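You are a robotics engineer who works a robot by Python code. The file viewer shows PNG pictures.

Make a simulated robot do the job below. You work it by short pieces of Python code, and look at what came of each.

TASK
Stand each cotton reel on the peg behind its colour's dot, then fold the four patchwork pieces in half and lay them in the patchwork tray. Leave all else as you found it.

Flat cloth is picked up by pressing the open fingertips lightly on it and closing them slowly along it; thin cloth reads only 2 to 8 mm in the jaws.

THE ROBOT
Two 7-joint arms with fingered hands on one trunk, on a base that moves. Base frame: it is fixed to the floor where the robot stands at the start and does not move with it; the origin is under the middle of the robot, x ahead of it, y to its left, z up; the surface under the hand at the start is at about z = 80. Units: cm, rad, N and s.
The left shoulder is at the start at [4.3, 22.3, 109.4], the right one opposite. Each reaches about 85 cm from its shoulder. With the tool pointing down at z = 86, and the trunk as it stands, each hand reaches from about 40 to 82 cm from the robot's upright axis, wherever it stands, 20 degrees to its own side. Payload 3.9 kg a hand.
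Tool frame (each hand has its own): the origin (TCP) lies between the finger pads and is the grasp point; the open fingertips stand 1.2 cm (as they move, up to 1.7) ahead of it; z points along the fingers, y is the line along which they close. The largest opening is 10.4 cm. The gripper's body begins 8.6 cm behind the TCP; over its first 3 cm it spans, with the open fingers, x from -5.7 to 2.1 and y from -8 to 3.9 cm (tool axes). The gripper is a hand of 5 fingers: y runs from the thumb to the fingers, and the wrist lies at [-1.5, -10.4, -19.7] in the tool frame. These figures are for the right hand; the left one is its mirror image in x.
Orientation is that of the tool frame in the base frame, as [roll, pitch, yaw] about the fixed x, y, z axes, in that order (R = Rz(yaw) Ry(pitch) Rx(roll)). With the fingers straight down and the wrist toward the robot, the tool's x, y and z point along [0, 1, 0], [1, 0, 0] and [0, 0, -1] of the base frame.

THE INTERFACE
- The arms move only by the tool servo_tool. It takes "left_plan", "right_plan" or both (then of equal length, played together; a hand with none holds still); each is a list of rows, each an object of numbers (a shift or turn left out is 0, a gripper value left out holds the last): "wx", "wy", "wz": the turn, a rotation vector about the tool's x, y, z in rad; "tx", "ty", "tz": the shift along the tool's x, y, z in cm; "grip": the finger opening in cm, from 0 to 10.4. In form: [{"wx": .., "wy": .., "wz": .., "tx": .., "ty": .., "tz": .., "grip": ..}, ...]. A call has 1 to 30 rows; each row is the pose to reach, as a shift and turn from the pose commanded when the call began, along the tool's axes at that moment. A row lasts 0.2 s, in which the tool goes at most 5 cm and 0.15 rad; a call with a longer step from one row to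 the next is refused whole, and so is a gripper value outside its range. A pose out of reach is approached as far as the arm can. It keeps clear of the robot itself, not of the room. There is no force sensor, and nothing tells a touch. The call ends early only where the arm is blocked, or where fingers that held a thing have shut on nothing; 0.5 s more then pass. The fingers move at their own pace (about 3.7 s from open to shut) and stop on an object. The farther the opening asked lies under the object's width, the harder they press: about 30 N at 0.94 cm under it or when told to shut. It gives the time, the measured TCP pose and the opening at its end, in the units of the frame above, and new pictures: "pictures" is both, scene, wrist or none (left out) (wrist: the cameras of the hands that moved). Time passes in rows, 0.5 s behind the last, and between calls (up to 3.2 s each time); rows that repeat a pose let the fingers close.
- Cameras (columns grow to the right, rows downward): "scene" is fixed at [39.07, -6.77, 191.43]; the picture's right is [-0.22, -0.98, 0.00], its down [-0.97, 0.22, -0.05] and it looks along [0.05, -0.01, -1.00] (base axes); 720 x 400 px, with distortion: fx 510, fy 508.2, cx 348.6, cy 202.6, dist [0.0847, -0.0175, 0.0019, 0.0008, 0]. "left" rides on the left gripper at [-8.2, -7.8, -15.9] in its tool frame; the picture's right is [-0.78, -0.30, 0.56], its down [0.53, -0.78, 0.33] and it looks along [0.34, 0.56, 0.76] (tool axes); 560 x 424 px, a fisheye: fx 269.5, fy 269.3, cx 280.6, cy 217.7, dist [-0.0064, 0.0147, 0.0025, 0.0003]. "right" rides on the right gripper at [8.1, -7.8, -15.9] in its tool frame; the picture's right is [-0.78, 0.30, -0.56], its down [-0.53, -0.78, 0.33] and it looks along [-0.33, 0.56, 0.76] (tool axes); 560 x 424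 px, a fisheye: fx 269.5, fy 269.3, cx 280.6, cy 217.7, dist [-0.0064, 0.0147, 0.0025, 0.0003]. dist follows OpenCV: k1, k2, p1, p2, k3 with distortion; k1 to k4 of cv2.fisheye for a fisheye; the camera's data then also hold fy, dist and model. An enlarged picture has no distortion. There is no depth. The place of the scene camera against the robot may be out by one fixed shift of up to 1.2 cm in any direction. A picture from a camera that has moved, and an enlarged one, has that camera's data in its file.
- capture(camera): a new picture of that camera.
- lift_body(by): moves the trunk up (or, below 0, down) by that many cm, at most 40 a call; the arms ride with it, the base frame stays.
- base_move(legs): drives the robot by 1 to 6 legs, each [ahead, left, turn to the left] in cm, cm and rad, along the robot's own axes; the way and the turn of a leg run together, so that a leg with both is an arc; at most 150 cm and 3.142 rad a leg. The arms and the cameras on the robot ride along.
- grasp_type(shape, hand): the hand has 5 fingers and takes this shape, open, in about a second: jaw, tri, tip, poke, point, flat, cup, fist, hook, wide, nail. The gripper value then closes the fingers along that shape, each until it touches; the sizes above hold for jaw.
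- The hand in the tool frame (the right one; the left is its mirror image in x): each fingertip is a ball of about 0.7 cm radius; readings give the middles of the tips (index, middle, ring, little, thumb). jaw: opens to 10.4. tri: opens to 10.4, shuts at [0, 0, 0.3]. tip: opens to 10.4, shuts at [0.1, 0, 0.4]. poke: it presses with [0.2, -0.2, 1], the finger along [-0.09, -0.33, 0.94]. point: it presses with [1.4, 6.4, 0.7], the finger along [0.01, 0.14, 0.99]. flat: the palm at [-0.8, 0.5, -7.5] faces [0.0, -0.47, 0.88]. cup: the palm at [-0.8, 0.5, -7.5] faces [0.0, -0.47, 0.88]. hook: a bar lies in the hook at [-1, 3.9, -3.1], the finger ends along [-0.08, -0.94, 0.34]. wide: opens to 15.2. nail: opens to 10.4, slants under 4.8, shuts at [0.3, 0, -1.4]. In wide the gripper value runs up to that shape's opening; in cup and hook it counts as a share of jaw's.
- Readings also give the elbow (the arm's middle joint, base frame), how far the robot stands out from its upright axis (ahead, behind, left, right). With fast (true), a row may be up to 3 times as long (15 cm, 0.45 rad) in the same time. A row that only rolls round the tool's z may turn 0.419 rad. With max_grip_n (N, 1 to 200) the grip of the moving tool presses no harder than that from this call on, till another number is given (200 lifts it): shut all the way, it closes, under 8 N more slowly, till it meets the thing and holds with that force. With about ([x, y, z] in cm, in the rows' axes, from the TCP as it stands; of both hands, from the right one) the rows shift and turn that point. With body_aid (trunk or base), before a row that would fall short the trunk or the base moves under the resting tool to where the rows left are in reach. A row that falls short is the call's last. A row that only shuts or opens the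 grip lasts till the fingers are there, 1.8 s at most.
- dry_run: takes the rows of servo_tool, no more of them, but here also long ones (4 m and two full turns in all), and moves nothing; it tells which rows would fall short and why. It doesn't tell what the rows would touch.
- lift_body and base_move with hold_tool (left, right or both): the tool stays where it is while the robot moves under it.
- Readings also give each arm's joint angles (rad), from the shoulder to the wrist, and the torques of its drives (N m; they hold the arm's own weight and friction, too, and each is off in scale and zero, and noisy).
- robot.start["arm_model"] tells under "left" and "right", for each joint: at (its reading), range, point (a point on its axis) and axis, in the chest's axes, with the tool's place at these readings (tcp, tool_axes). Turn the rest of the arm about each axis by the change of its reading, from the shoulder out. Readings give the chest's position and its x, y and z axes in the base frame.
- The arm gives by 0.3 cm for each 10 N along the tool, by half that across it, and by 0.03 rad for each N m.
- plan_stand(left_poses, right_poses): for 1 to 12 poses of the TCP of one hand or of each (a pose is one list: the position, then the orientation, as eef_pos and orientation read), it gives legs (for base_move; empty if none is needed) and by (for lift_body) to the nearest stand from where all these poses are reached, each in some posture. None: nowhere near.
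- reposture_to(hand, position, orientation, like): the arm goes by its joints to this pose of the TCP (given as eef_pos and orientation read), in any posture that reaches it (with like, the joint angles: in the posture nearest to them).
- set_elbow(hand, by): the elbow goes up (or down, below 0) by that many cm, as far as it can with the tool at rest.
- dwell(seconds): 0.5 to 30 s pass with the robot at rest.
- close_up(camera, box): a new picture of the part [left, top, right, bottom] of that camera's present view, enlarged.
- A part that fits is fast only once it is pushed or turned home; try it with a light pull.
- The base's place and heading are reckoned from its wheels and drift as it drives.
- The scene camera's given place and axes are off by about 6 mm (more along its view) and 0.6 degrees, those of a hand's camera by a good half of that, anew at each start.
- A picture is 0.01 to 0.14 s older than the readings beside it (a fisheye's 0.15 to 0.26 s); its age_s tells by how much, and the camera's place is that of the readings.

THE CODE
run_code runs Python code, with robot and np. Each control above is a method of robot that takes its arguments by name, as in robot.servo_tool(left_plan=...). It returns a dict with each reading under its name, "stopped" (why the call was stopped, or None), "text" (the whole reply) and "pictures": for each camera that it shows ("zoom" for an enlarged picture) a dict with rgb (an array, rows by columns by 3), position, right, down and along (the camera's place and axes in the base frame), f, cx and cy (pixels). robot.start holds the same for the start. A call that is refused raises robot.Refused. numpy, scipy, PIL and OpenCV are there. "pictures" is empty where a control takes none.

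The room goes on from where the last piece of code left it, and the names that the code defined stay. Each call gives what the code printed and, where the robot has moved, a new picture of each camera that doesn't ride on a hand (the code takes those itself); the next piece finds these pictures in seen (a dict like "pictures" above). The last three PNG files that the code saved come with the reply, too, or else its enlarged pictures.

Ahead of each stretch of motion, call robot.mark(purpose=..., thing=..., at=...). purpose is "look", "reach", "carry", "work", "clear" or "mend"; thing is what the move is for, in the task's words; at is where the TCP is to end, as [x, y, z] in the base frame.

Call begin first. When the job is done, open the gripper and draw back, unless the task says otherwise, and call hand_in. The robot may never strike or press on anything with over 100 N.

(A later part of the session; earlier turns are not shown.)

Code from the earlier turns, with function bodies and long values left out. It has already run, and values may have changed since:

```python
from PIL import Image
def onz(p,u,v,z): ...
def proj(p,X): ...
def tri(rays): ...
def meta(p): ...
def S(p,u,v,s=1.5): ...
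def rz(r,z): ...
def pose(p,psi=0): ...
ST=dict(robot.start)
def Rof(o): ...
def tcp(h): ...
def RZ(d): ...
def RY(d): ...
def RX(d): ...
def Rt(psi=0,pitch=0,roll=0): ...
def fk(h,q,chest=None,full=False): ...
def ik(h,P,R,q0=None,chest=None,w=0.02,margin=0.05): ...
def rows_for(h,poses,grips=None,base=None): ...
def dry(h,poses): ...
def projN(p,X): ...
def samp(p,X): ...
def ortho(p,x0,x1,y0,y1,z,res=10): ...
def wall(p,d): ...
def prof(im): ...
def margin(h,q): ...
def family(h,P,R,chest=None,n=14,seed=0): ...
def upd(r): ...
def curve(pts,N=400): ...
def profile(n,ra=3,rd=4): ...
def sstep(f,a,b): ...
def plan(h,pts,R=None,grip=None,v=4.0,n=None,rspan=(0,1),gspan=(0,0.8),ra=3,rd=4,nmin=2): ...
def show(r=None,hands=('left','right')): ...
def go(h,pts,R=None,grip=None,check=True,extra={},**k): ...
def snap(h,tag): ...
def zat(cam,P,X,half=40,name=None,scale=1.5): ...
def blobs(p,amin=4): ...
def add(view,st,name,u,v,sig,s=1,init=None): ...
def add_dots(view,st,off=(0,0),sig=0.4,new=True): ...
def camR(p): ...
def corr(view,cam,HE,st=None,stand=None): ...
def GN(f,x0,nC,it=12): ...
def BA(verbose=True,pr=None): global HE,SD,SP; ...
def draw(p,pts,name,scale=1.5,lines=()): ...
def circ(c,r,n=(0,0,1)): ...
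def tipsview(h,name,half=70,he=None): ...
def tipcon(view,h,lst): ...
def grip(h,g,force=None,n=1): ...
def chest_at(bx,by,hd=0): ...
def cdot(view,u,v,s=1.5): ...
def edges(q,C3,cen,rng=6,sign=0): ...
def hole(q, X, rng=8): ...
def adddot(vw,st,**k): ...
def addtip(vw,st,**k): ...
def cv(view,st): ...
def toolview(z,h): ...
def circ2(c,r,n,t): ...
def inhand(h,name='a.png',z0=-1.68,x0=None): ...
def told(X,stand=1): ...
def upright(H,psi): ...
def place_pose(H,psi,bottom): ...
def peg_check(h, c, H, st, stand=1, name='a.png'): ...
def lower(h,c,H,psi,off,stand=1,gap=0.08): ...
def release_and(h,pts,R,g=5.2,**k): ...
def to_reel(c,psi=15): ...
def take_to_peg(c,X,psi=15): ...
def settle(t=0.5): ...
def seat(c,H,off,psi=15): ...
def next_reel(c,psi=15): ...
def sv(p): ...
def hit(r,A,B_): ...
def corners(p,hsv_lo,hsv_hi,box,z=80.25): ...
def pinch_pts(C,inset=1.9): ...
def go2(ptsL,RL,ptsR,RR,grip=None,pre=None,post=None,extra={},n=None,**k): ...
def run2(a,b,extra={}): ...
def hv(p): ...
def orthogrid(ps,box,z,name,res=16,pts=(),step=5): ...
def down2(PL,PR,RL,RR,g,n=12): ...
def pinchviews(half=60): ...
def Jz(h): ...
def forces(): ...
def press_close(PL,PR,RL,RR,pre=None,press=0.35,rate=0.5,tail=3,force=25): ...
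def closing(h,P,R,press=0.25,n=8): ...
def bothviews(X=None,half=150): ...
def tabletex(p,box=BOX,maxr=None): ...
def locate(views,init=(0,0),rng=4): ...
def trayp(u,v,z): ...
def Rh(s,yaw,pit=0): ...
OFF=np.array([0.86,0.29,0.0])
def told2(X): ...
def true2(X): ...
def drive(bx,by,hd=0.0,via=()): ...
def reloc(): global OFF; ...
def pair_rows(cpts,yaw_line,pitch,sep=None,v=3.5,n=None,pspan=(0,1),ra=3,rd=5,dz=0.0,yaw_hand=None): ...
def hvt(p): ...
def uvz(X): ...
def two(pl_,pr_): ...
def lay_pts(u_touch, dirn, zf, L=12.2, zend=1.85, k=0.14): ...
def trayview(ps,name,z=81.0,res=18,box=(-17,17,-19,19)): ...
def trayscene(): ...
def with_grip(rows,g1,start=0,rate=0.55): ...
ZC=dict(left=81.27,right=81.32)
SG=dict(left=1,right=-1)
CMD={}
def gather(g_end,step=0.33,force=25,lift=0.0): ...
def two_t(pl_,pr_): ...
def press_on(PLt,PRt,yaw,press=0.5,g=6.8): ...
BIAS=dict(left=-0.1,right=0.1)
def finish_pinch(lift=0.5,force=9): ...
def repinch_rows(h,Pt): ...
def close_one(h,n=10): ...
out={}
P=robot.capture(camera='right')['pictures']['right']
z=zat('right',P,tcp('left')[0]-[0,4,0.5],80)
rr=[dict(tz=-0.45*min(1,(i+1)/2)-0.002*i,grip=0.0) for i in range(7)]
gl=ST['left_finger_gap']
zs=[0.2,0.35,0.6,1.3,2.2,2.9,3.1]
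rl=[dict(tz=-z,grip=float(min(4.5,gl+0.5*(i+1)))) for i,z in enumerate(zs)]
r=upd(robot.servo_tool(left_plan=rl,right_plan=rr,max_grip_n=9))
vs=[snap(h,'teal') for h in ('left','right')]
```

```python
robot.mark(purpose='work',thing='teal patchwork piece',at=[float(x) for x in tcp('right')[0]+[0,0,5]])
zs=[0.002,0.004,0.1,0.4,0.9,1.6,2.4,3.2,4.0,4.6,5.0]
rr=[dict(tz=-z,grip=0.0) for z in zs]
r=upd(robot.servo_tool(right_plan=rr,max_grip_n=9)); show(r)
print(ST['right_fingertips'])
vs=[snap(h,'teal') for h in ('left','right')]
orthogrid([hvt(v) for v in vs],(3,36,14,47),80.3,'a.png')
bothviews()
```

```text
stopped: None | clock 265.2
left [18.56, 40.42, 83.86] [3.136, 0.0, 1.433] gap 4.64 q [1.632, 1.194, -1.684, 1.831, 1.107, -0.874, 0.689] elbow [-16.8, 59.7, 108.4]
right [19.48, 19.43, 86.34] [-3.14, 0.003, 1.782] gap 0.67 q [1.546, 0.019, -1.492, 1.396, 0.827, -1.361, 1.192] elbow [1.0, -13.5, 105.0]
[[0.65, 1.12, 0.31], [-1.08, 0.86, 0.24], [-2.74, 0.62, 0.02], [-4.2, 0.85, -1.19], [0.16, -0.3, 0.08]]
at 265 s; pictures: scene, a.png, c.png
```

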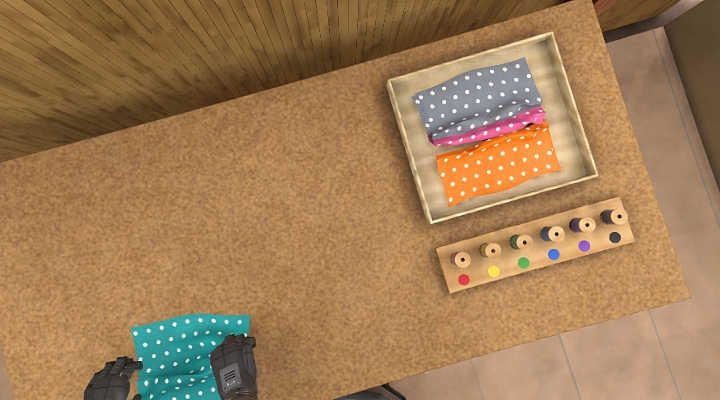

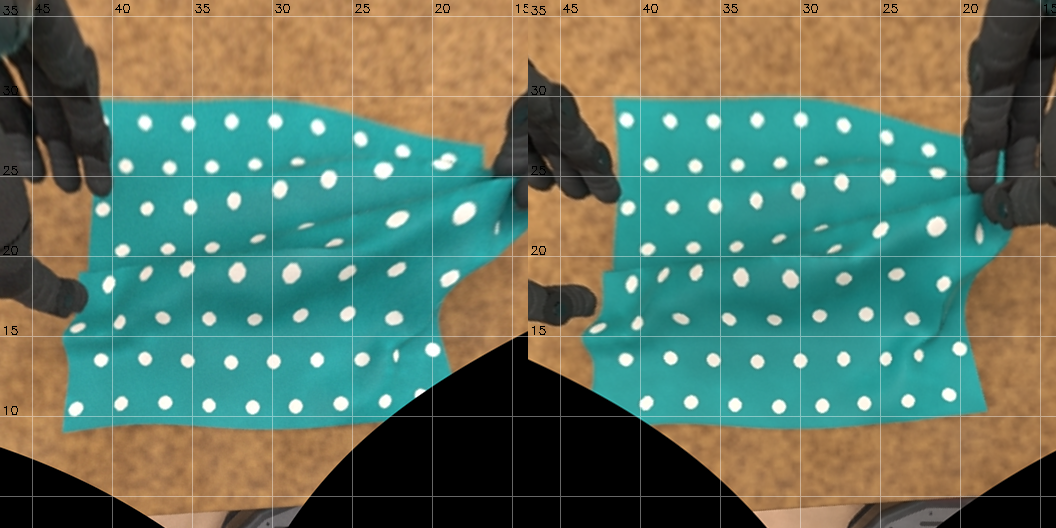

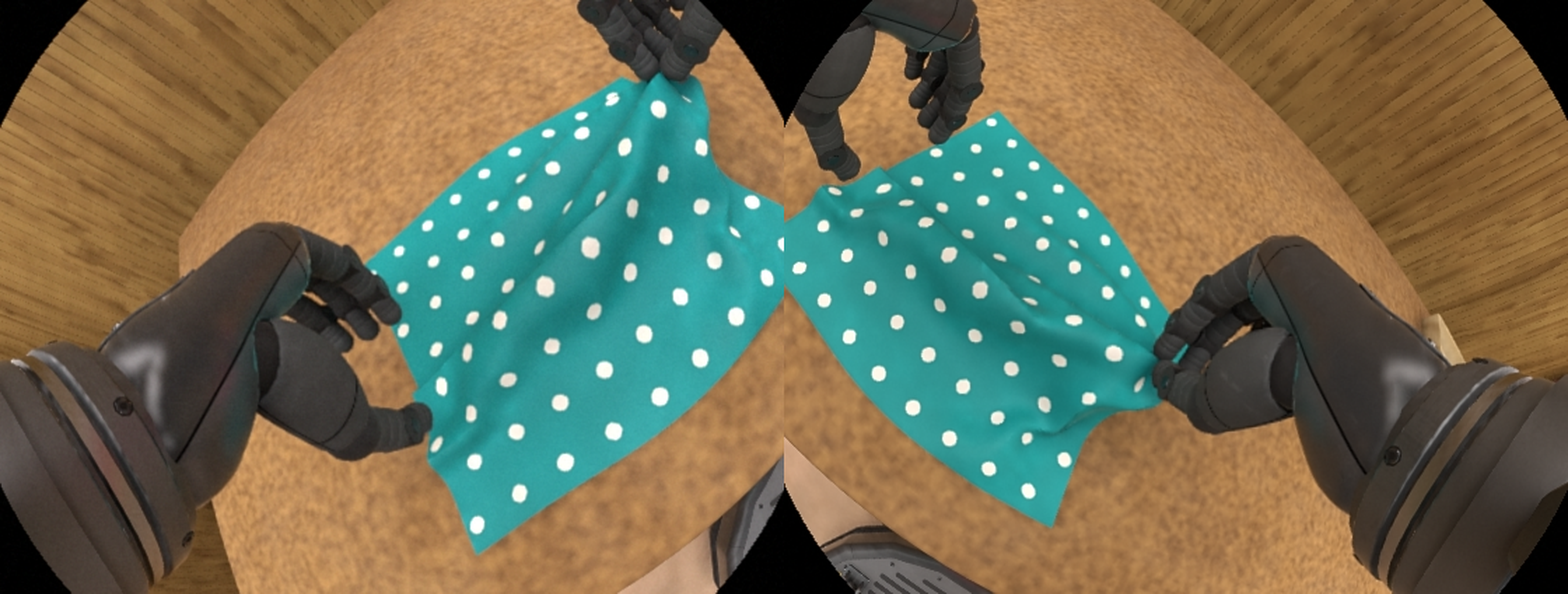

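```python
def press_rows(h,Pt,yaw,g,press=0.5,up=1.8,n=6,bias=None):
    P=told2([Pt[0],Pt[1],ZC[h]]); R=Rh(SG[h],yaw-OFF[2],BIAS[h] if bias is None else bias); CMD[h]=(P-[0,0,press],R)
    rows=plan(h,[P+[0,0,up],P+[0,0,0.15]],R,None,n=n,ra=2,rd=3)+rows_for(h,[(P-[0,0,0.25],R),(P-[0,0,press],R)])
    g0=ST[h+'_finger_gap']
    for i,r_ in enumerate(rows): r_['grip']=float(g0+np.clip(g-g0,-0.55*(i+1),0.55*(i+1)))
    return rows,P,R
robot.mark(purpose='mend',thing='teal patchwork piece',at=[float(x) for x in told2([17.05,39.9,81.2])])
rows,P,R=press_rows('left',(17.05,39.9),2.2,6.2,press=0.55,up=2.2,bias=-0.6)
gs=list(np.arange(6.2+0.42,10.41,0.42))
rows+=rows_for('left',[(P-[0,0,0.55+0.01*(i+1)],R) for i in range(len(gs))],[float(min(g,10.4)) for g in gs])
print(len(rows)); print(robot.dry_run(left_plan=rows)['text'][:200])
r=upd(robot.servo_tool(left_plan=rows,max_grip_n=25)); show(r)
print(ST['left_fingertips'])
vs=[snap(h,'teal') for h in ('left','right')]
orthogrid([hvt(v) for v in vs],(3,36,14,47),80.3,'a.png')
bothviews()
```

```text
18
every row is in reach
left fingertips at the last pose, as now bent (base frame): [[19.4, 38.7, 80.3], [19.6, 40.3, 80.3], [19.9, 42.0, 80.6], [20.2, 43.5, 81.9], [13.4, 40.1, 80.3]]
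stopped: None | clock 270.3
left [16.66, 39.62, 80.97] [3.126, 0.0, 1.431] gap 10.2 q [1.557, 1.218, -1.696, 1.899, 0.979, -0.829, 0.794] elbow [-17.6, 60.1, 107.5]
right [19.54, 19.39, 86.34] [-3.14, 0.003, 1.782] gap 0.67 q [1.546, 0.019, -1.492, 1.391, 0.827, -1.36, 1.19] elbow [1.0, -13.4, 105.0]
[[-0.63, 5.9, 0.29], [1.15, 6.47, 0.27], [2.85, 6.03, 0.06], [4.31, 5.64, -1.92], [0.03, -6.3, -0.05]]
at 270 s; pictures: scene, a.png, c.png
```

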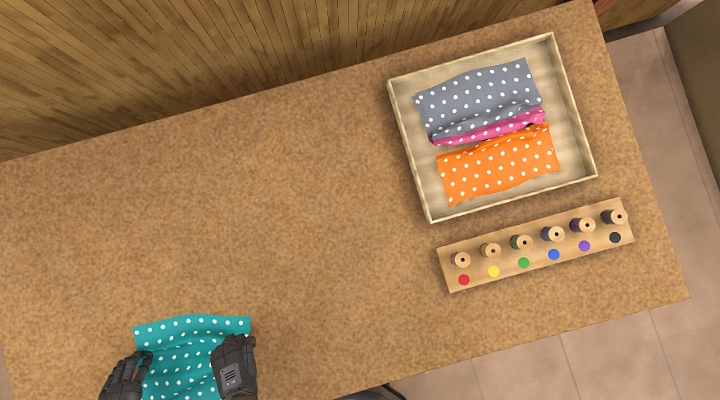

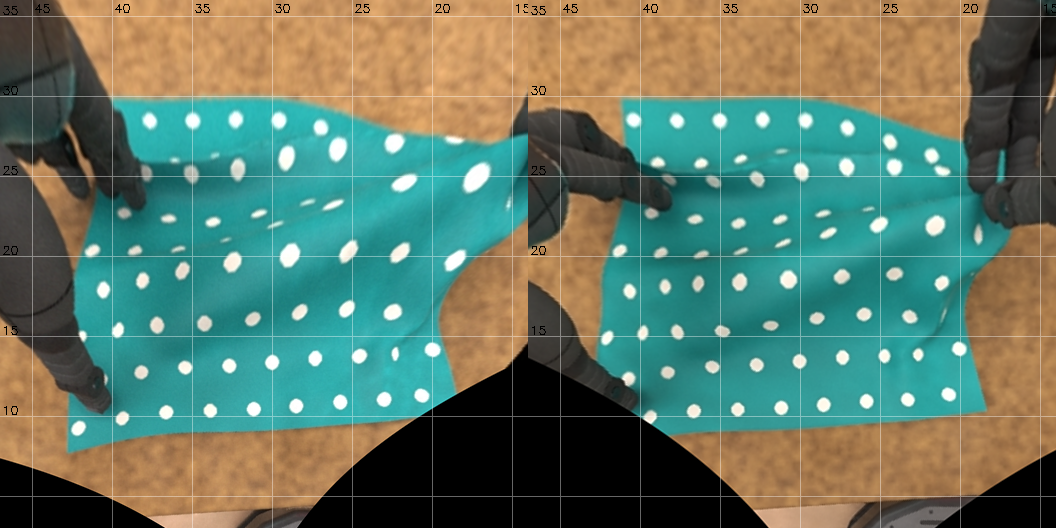

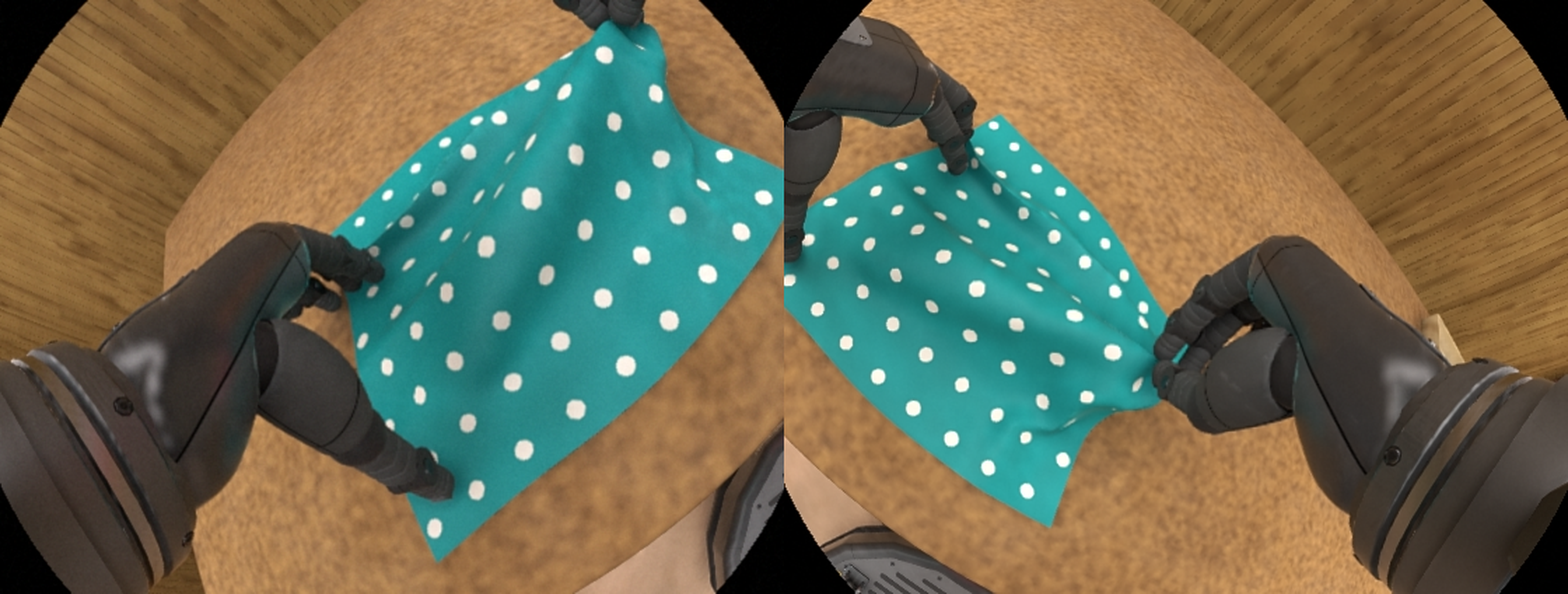

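```python
robot.mark(purpose='reach',thing='teal patchwork piece',at=[float(x) for x in told2([20.2,39.6,81.2])])
p,_=tcp('left'); R=Rh(1,2.2-OFF[2],-0.6); P=told2([20.2,39.6,83.2]); d=P-p
f=[0,0,0.1,0.22,0.36,0.5,0.64,0.77,0.88,0.96,1,1]; zz=[0.12,0.45,0.8,1,1,1,1,1,1,1,1,1]
gs=[10.2,10.2]+list(np.linspace(9.6,4.2,10))
rows=rows_for('left',[(p+np.r_[d[:2]*a_,d[2]*b_],R) for a_,b_ in zip(f,zz)],[float(g) for g in gs])
r=upd(robot.servo_tool(left_plan=rows,max_grip_n=25)); show(r)
print(ST['left_fingertips'])
vs=[snap(h,'teal') for h in ('left','right')]
p,Rr=tcp('left'); tips=[true2(p+Rr@np.array(t))[:2] for t in ST['left_fingertips']]; print(np.round(tips,2))
orthogrid([hvt(v) for v in vs],(10,32,28,47),80.3,'a.png',res=28,pts=tips)
bothviews()
```

```text
stopped: None | clock 273.6
left [19.48, 39.39, 82.83] [3.136, 0.0, 1.433] gap 3.74 q [1.588, 1.15, -1.66, 1.801, 1.075, -0.871, 0.714] elbow [-15.6, 59.1, 107.8]
right [19.54, 19.42, 86.32] [-3.14, 0.003, 1.782] gap 0.67 q [1.546, 0.019, -1.492, 1.395, 0.826, -1.361, 1.192] elbow [1.0, -13.5, 105.01]
[[-0.71, 2.51, 0.36], [1.1, 2.75, 0.3], [2.76, 2.87, 0.05], [4.31, 3.14, -1.09], [0.03, -2.2, 0.17]]
[[22.42 38.59]
 [22.91 40.35]
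 [23.25 41.98]
 [23.72 43.48]
 [17.86 39.96]]
at 274 s; pictures: scene, a.png, c.png
```

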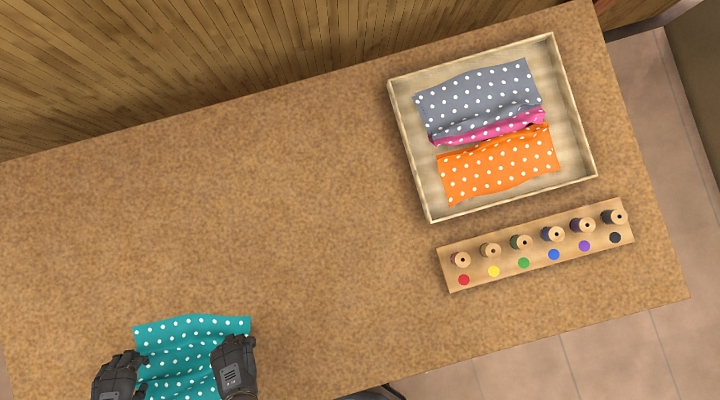

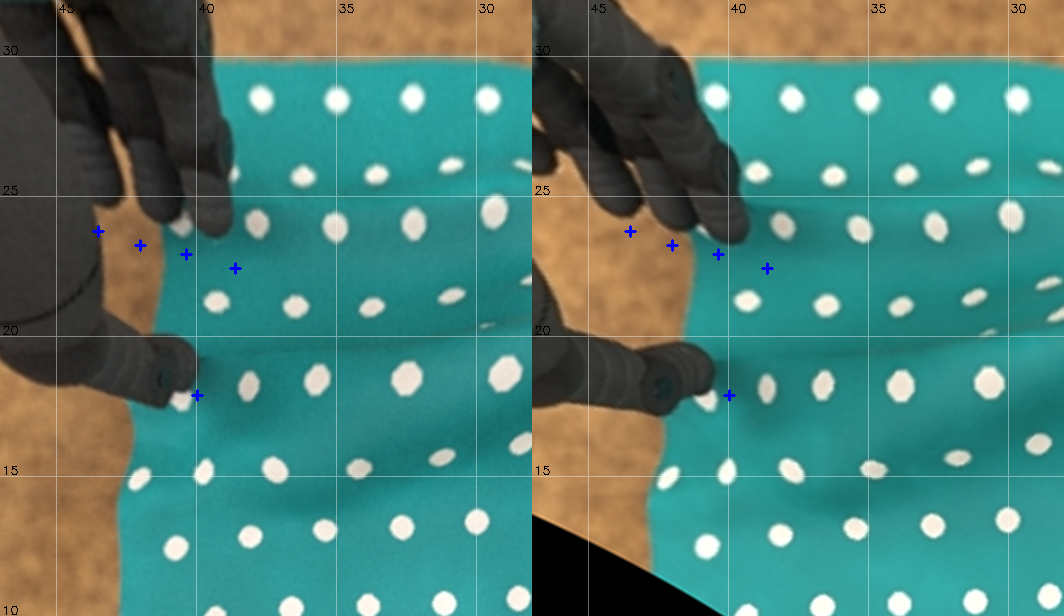

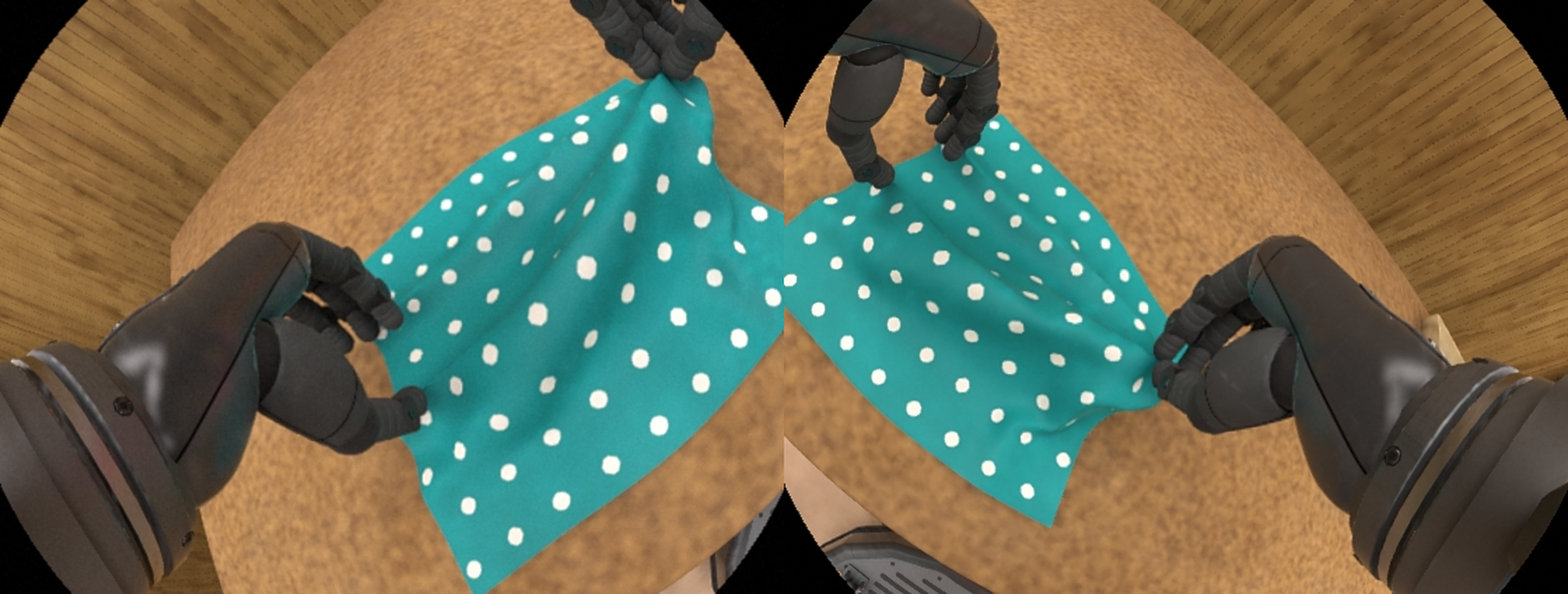

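```python
def fpose(F,d,pitch,press):
    R=Rh(1,2.2-OFF[2],pitch); Ft=told2([F[0],F[1],ZC['left']-0.37-press])
    return (Ft-R@np.array([0.25,d/2,0.37]),R)
F=(21.25,39.4)
robot.mark(purpose='mend',thing='teal patchwork piece',at=[float(x) for x in fpose(F,8.8,-0.8,0.1)[0]])
p,_=tcp('left'); P0,R0=fpose(F,6.0,-0.8,0.0); d=P0-p
poses=[(p+np.r_[d[:2]*a_,d[2]*b_],R0) for a_,b_ in zip([0.2,0.55,0.85,1,1],[-0.1,-0.15,0,0.4,0.85])]; gs=[4.6]*5
poses+=[fpose(F,6.0,-0.8,0.25),fpose(F,6.0,-0.8,0.5)]; gs+=[4.6]*2
for dd in np.linspace(6.0,8.8,8)[1:]: poses.append(fpose(F,dd,-0.8,0.5)); gs.append(float(dd-1.4))
rows=rows_for('left',poses,gs)
r=upd(robot.servo_tool(left_plan=rows,max_grip_n=25)); show(r)
def lview():
    vs=[snap(h,'teal') for h in ('left','right')]
    p,Rr=tcp('left'); tips=[true2(p+Rr@np.array(t)) for t in ST['left_fingertips']]; print(np.round(tips,2))
    orthogrid([hvt(v) for v in vs],(6,32,28,47),80.3,'a.png',res=28,pts=tips)
    P=robot.capture(camera='right')['pictures']['right']; z1=zat('right',P,tcp('left')[0]-[0,2,0.5],60)['rgb']
    P=robot.capture(camera='left')['pictures']['left']; z2=zat('left',P,tcp('left')[0]-[0,1,1],70)['rgb']
    Image.fromarray(np.hstack([z2,z1])).save('b.png')
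lview()
```

```text
stopped: None | clock 276.9
left [16.42, 39.5, 81.12] [3.117, -0.007, 1.431] gap 8.15 q [1.574, 1.223, -1.714, 1.916, 0.96, -0.833, 0.815] elbow [-17.8, 60.1, 107.6]
right [19.5, 19.42, 86.36] [-3.14, 0.003, 1.782] gap 0.67 q [1.548, 0.019, -1.491, 1.393, 0.827, -1.361, 1.19] elbow [1.0, -13.4, 105.0]
[[21.03 38.54 80.75]
 [21.48 40.18 80.85]
 [21.5  41.97 81.13]
 [21.5  43.35 82.48]
 [11.21 40.46 80.73]]
at 277 s; pictures: scene, a.png, b.png
```

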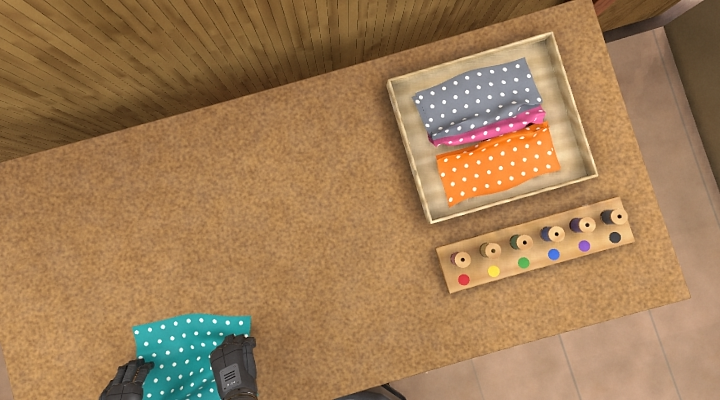

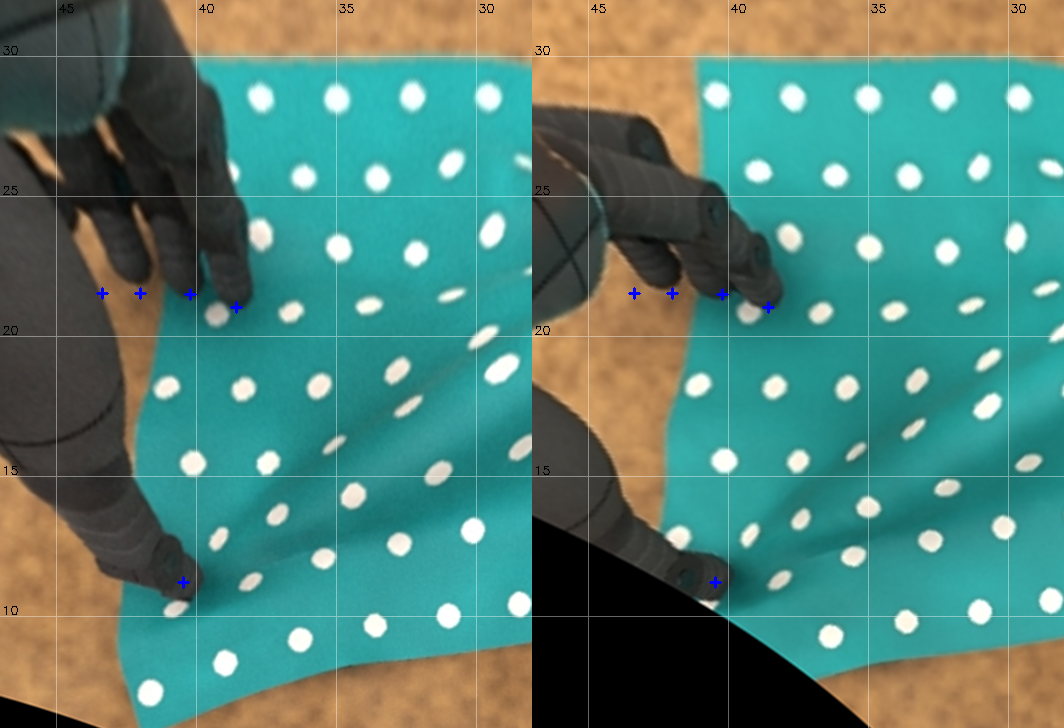

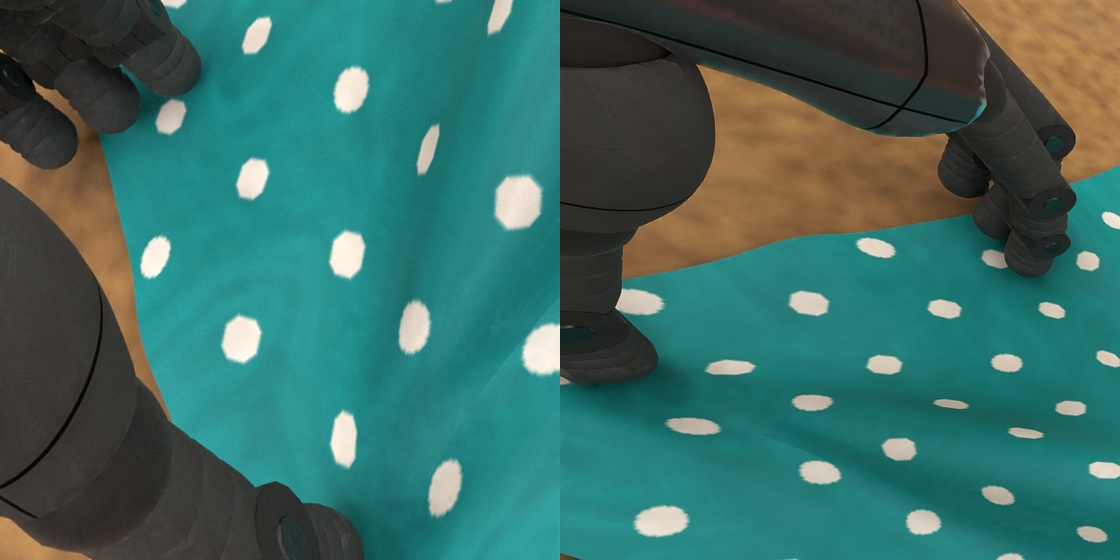

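```python
robot.mark(purpose='reach',thing='teal patchwork piece',at=[float(x) for x in fpose(F,5.7,-1.5,0.1)[0]])
ds=[8.8,8.8,8.3,7.75,7.2,6.7,6.25,5.9,5.8,5.8,5.8,5.8]
ps=[3,7,8,9,9,9,8,6,3,0,-1.6,-1.8]
pr=[0.42,0.35,0.35,0.35,0.35,0.35,0.35,0.35,0.35,0.4,0.45,0.46]
gs=[7.4,7.4,6.9,6.35,5.8,5.3,4.85,4.5,4.5,4.5,4.5,4.5]
rows=rows_for('left',[fpose(F,d_,p_,q_) for d_,p_,q_ in zip(ds,ps,pr)],gs)
print(np.round([[r_[k] for k in('tx','ty','tz','wx')] for r_ in rows],2))
r=upd(robot.servo_tool(left_plan=rows,max_grip_n=25)); show(r)
lview()
```

```text
[[ 0.   -0.09  0.04  0.08]
 [ 0.01 -0.03 -0.33  0.14]
 [ 0.02  0.23 -0.37  0.16]
 [ 0.02  0.52 -0.39  0.18]
 [ 0.02  0.79 -0.34  0.18]
 [ 0.02  1.04 -0.29  0.18]
 [ 0.02  1.25 -0.2   0.16]
 [ 0.01  1.39 -0.07  0.13]
 [ 0.    1.41  0.08  0.08]
 [-0.    1.38  0.28  0.02]
 [-0.    1.37  0.41 -0.  ]
 [-0.    1.36  0.43 -0.01]]
stopped: None | clock 279.9
left [17.6, 39.22, 81.21] [3.131, -0.003, 1.433] gap 4.64 q [1.566, 1.183, -1.691, 1.861, 1.004, -0.843, 0.78] elbow [-16.5, 59.6, 107.4]
right [19.42, 19.37, 86.39] [-3.14, 0.003, 1.782] gap 0.67 q [1.546, 0.017, -1.491, 1.389, 0.827, -1.361, 1.189] elbow [1.0, -13.4, 105.0]
[[21.14 38.45 80.86]
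 [21.03 40.2  80.92]
 [21.34 41.88 81.19]
 [21.63 43.45 82.47]
 [15.13 39.96 80.85]]
at 281 s; pictures: scene, a.png, b.png
```

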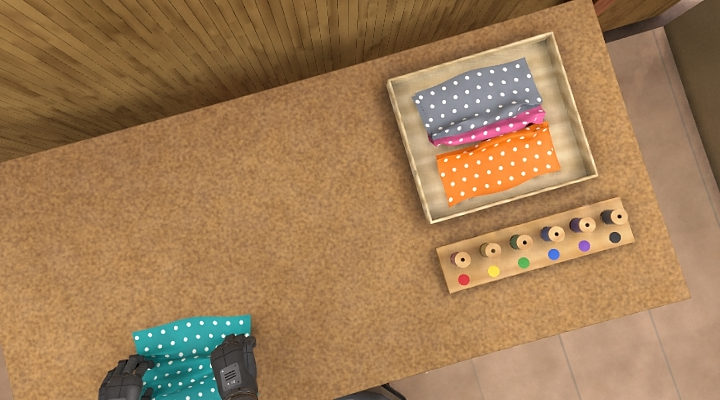

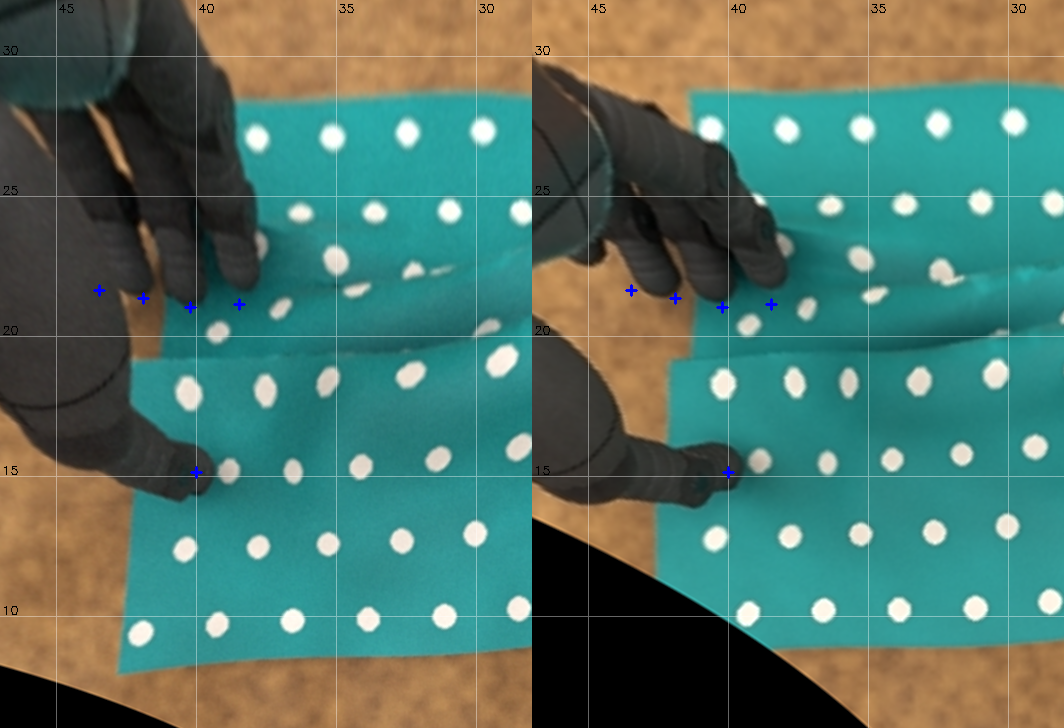

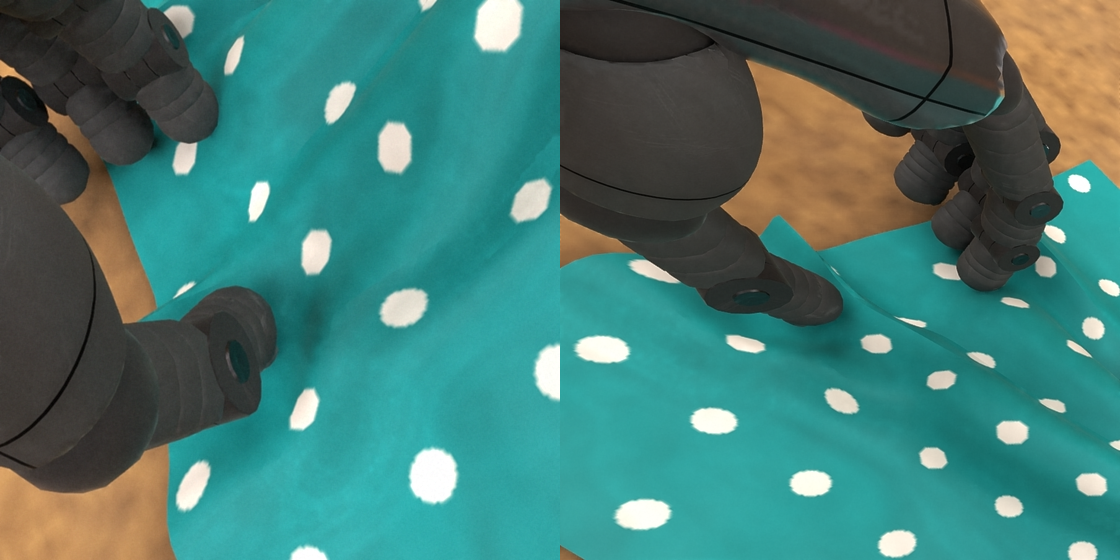

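```python
lview(); bothviews()
```

```text
[[21.14 38.45 80.86]
 [21.03 40.2  80.92]
 [21.34 41.88 81.19]
 [21.63 43.45 82.47]
 [15.13 39.96 80.85]]
at 281 s; pictures: a.png, b.png, c.png
```

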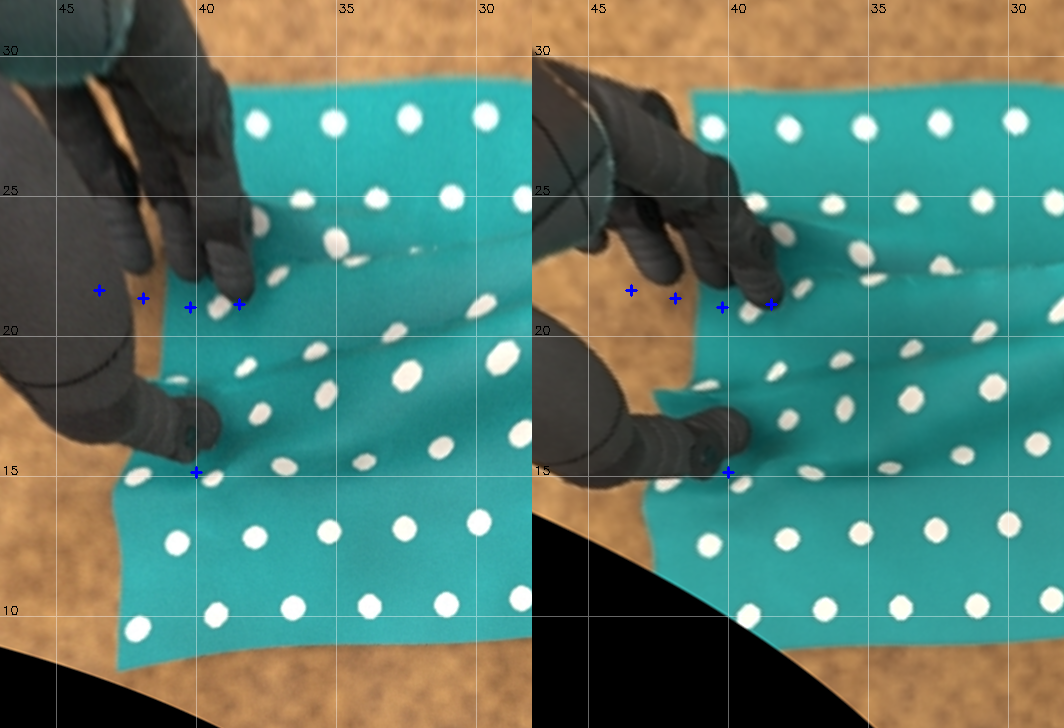

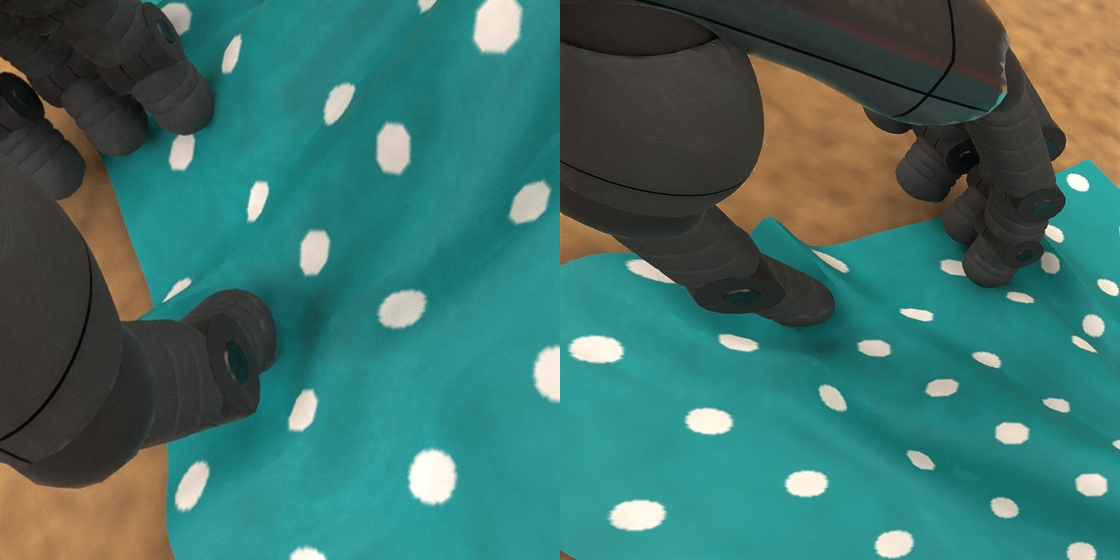

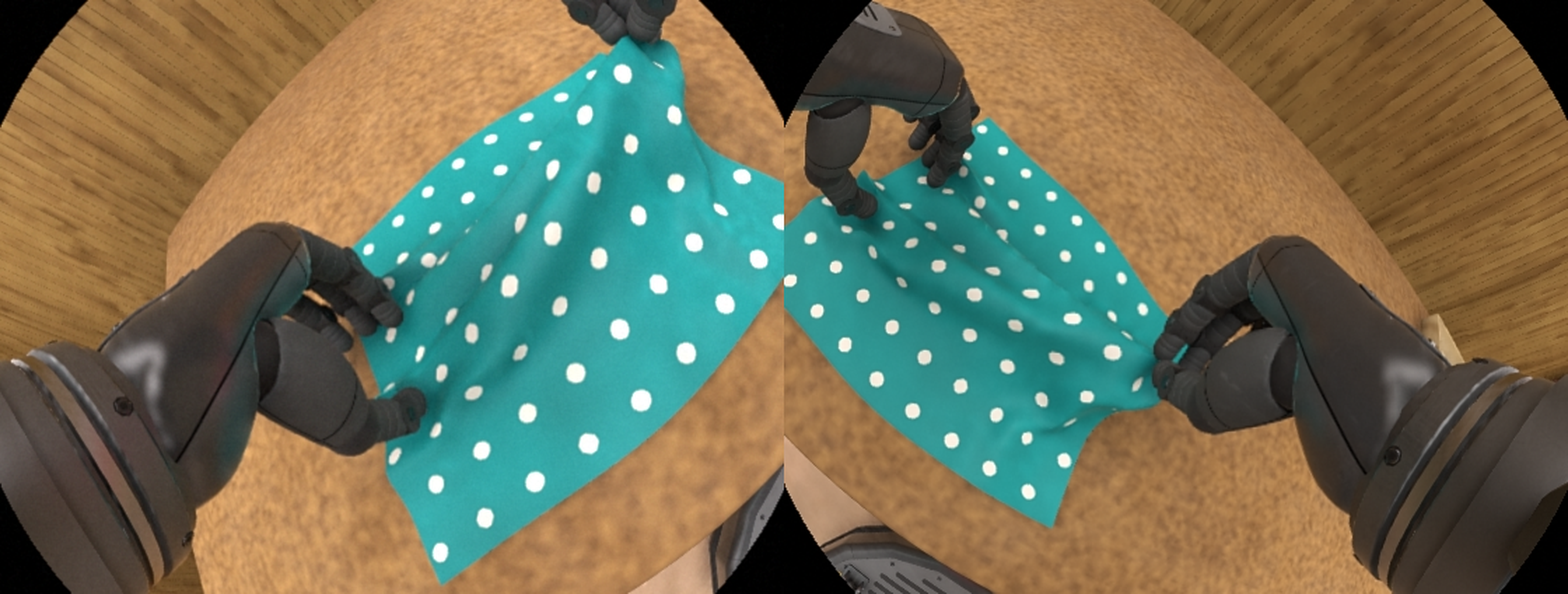

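```python
robot.mark(purpose='work',thing='teal patchwork piece',at=[float(x) for x in tcp('left')[0]])
gs=np.arange(4.3,2.9,-0.33)
rows=[dict(tz=0.012*(i+1),ty=0.04*(i+1),grip=float(g)) for i,g in enumerate(gs)]
r=upd(robot.servo_tool(left_plan=rows,max_grip_n=25)); show(r)
lview(); lview()
```

```text
stopped: None | clock 282.7
left [18.24, 39.19, 81.11] [3.102, -0.002, 1.436] gap 2.66 q [1.553, 1.183, -1.688, 1.859, 0.963, -0.817, 0.806] elbow [-16.6, 59.6, 107.2]
right [19.5, 19.38, 86.36] [-3.14, 0.003, 1.782] gap 0.67 q [1.548, 0.017, -1.491, 1.391, 0.827, -1.361, 1.19] elbow [1.1, -13.4, 105.0]
[[20.52 38.59 80.89]
 [21.42 40.24 80.88]
 [20.9  41.97 81.15]
 [21.3  43.43 82.37]
 [17.78 39.48 81.01]]
[[20.52 38.59 80.89]
 [21.42 40.24 80.88]
 [20.9  41.97 81.15]
 [21.3  43.43 82.37]
 [17.78 39.48 81.01]]
at 283 s; pictures: scene, a.png, b.png
```

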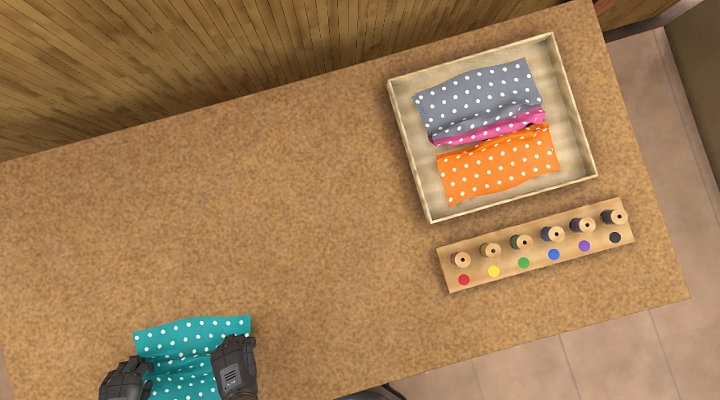

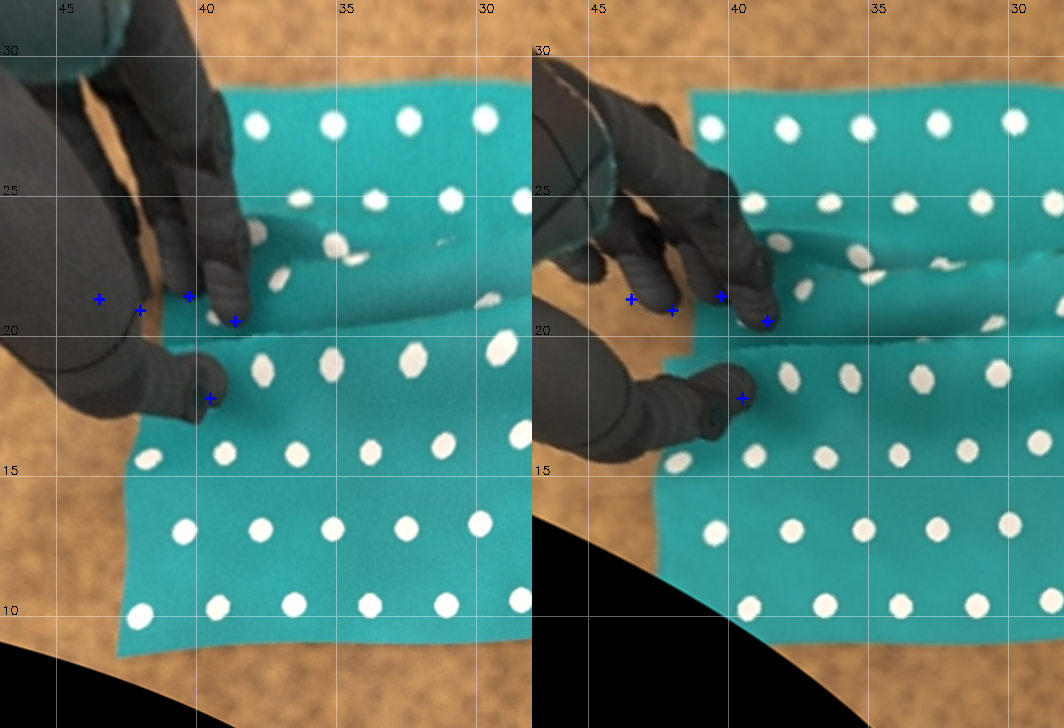

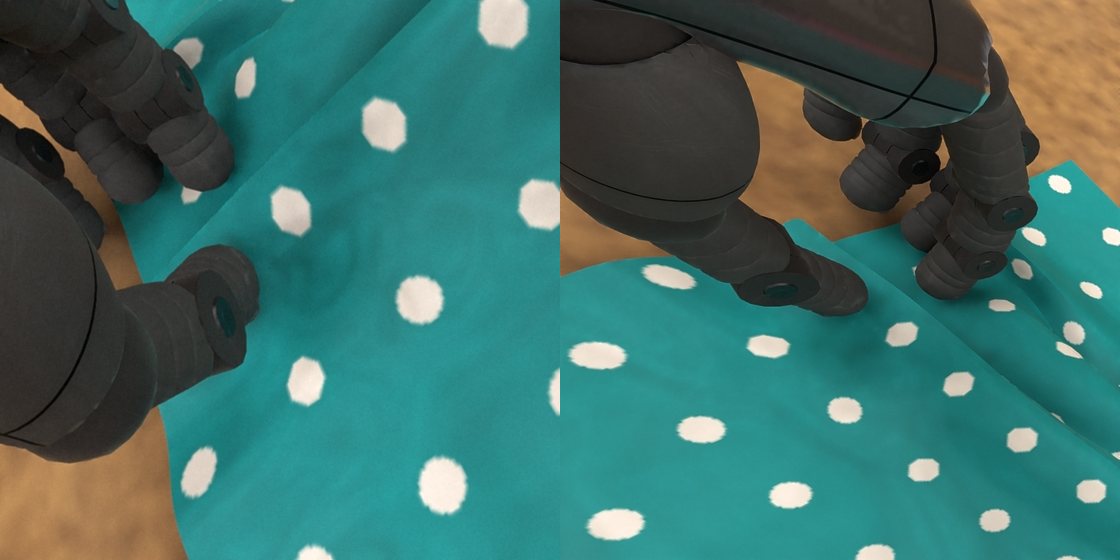

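```python
tz=[0.2,0.4,0.42,0.422,0.424,0.426,0.428,0.43,0.432]; ty=[0.1,0.2,0.35,0.5,0.58,0.6,0.6,0.6,0.6]; gs=[2.6,2.2,1.7,0,0,0,0,0,0]
rows=[dict(tz=-a_,ty=-b_,grip=float(g)) for a_,b_,g in zip(tz,ty,gs)]
r=upd(robot.servo_tool(left_plan=rows,max_grip_n=9)); show(r)
lview(); lview()
```

```text
stopped: None | clock 284.8
left [17.5, 39.3, 81.12] [3.11, -0.003, 1.437] gap 1.99 q [1.553, 1.201, -1.686, 1.887, 0.96, -0.831, 0.813] elbow [-17.1, 59.8, 107.3]
right [19.54, 19.39, 86.33] [-3.14, 0.003, 1.782] gap 0.67 q [1.548, 0.019, -1.491, 1.395, 0.827, -1.363, 1.192] elbow [1.1, -13.4, 105.0]
[[19.28 38.81 80.95]
 [20.55 40.33 80.86]
 [19.91 42.12 81.17]
 [20.27 43.58 82.43]
 [17.75 39.52 81.13]]
[[19.28 38.81 80.95]
 [20.55 40.33 80.86]
 [19.91 42.12 81.17]
 [20.27 43.58 82.43]
 [17.75 39.52 81.13]]
at 285 s; pictures: scene, a.png, b.png
```

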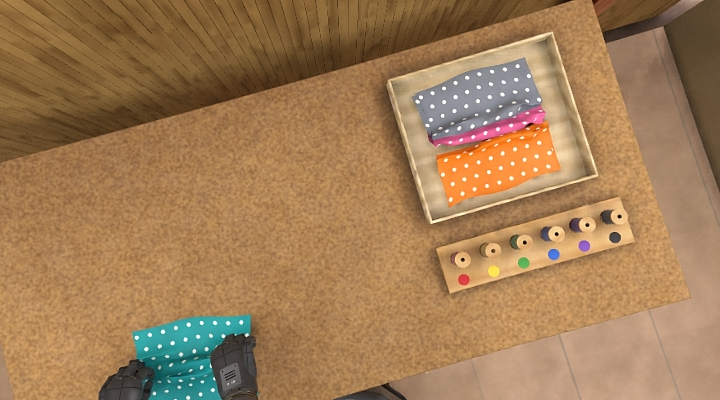

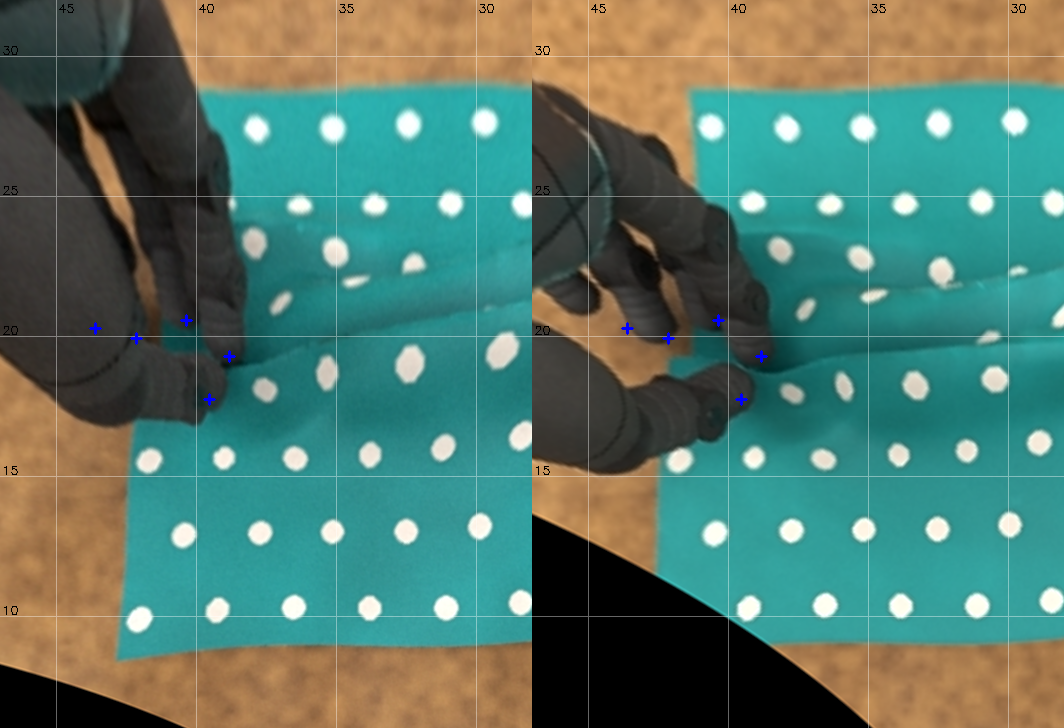

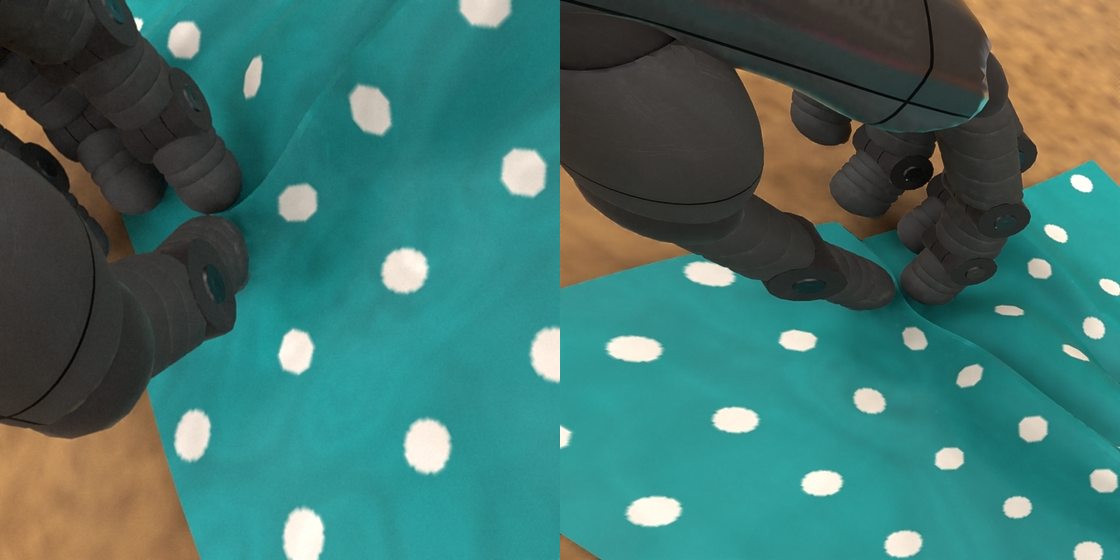

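```python
robot.mark(purpose='work',thing='teal patchwork piece',at=[float(x) for x in tcp('left')[0]+[0,0,3]])
zs=[0.15,0.3,0.4,0.45,0.5,0.7,1.1,1.7,2.4,3.0]
rows=[dict(tz=-z,grip=0.0) for z in zs]
r=upd(robot.servo_tool(left_plan=rows,max_grip_n=9)); show(r)
lview(); lview(); bothviews()
```

```text
stopped: stopped in row 10 (left hand): the held thing left the tool; the commanded pose is now the measured one | clock 288.4
left [17.24, 39.41, 83.76] [3.122, -0.004, 1.44] gap 0.0 q [1.627, 1.213, -1.693, 1.906, 1.037, -0.887, 0.775] elbow [-17.4, 60.0, 108.4]
right [19.54, 19.42, 86.33] [-3.14, 0.003, 1.782] gap 0.67 q [1.546, 0.019, -1.492, 1.393, 0.826, -1.36, 1.192] elbow [1.0, -13.5, 105.0]
[[18.35 38.99 83.32]
 [18.81 40.66 83.4 ]
 [18.54 42.38 83.81]
 [18.88 43.88 84.93]
 [17.3  39.64 83.56]]
[[18.35 38.99 83.32]
 [18.81 40.66 83.4 ]
 [18.54 42.38 83.81]
 [18.88 43.88 84.93]
 [17.3  39.64 83.56]]
at 288 s; pictures: scene, a.png, b.png, c.png
```

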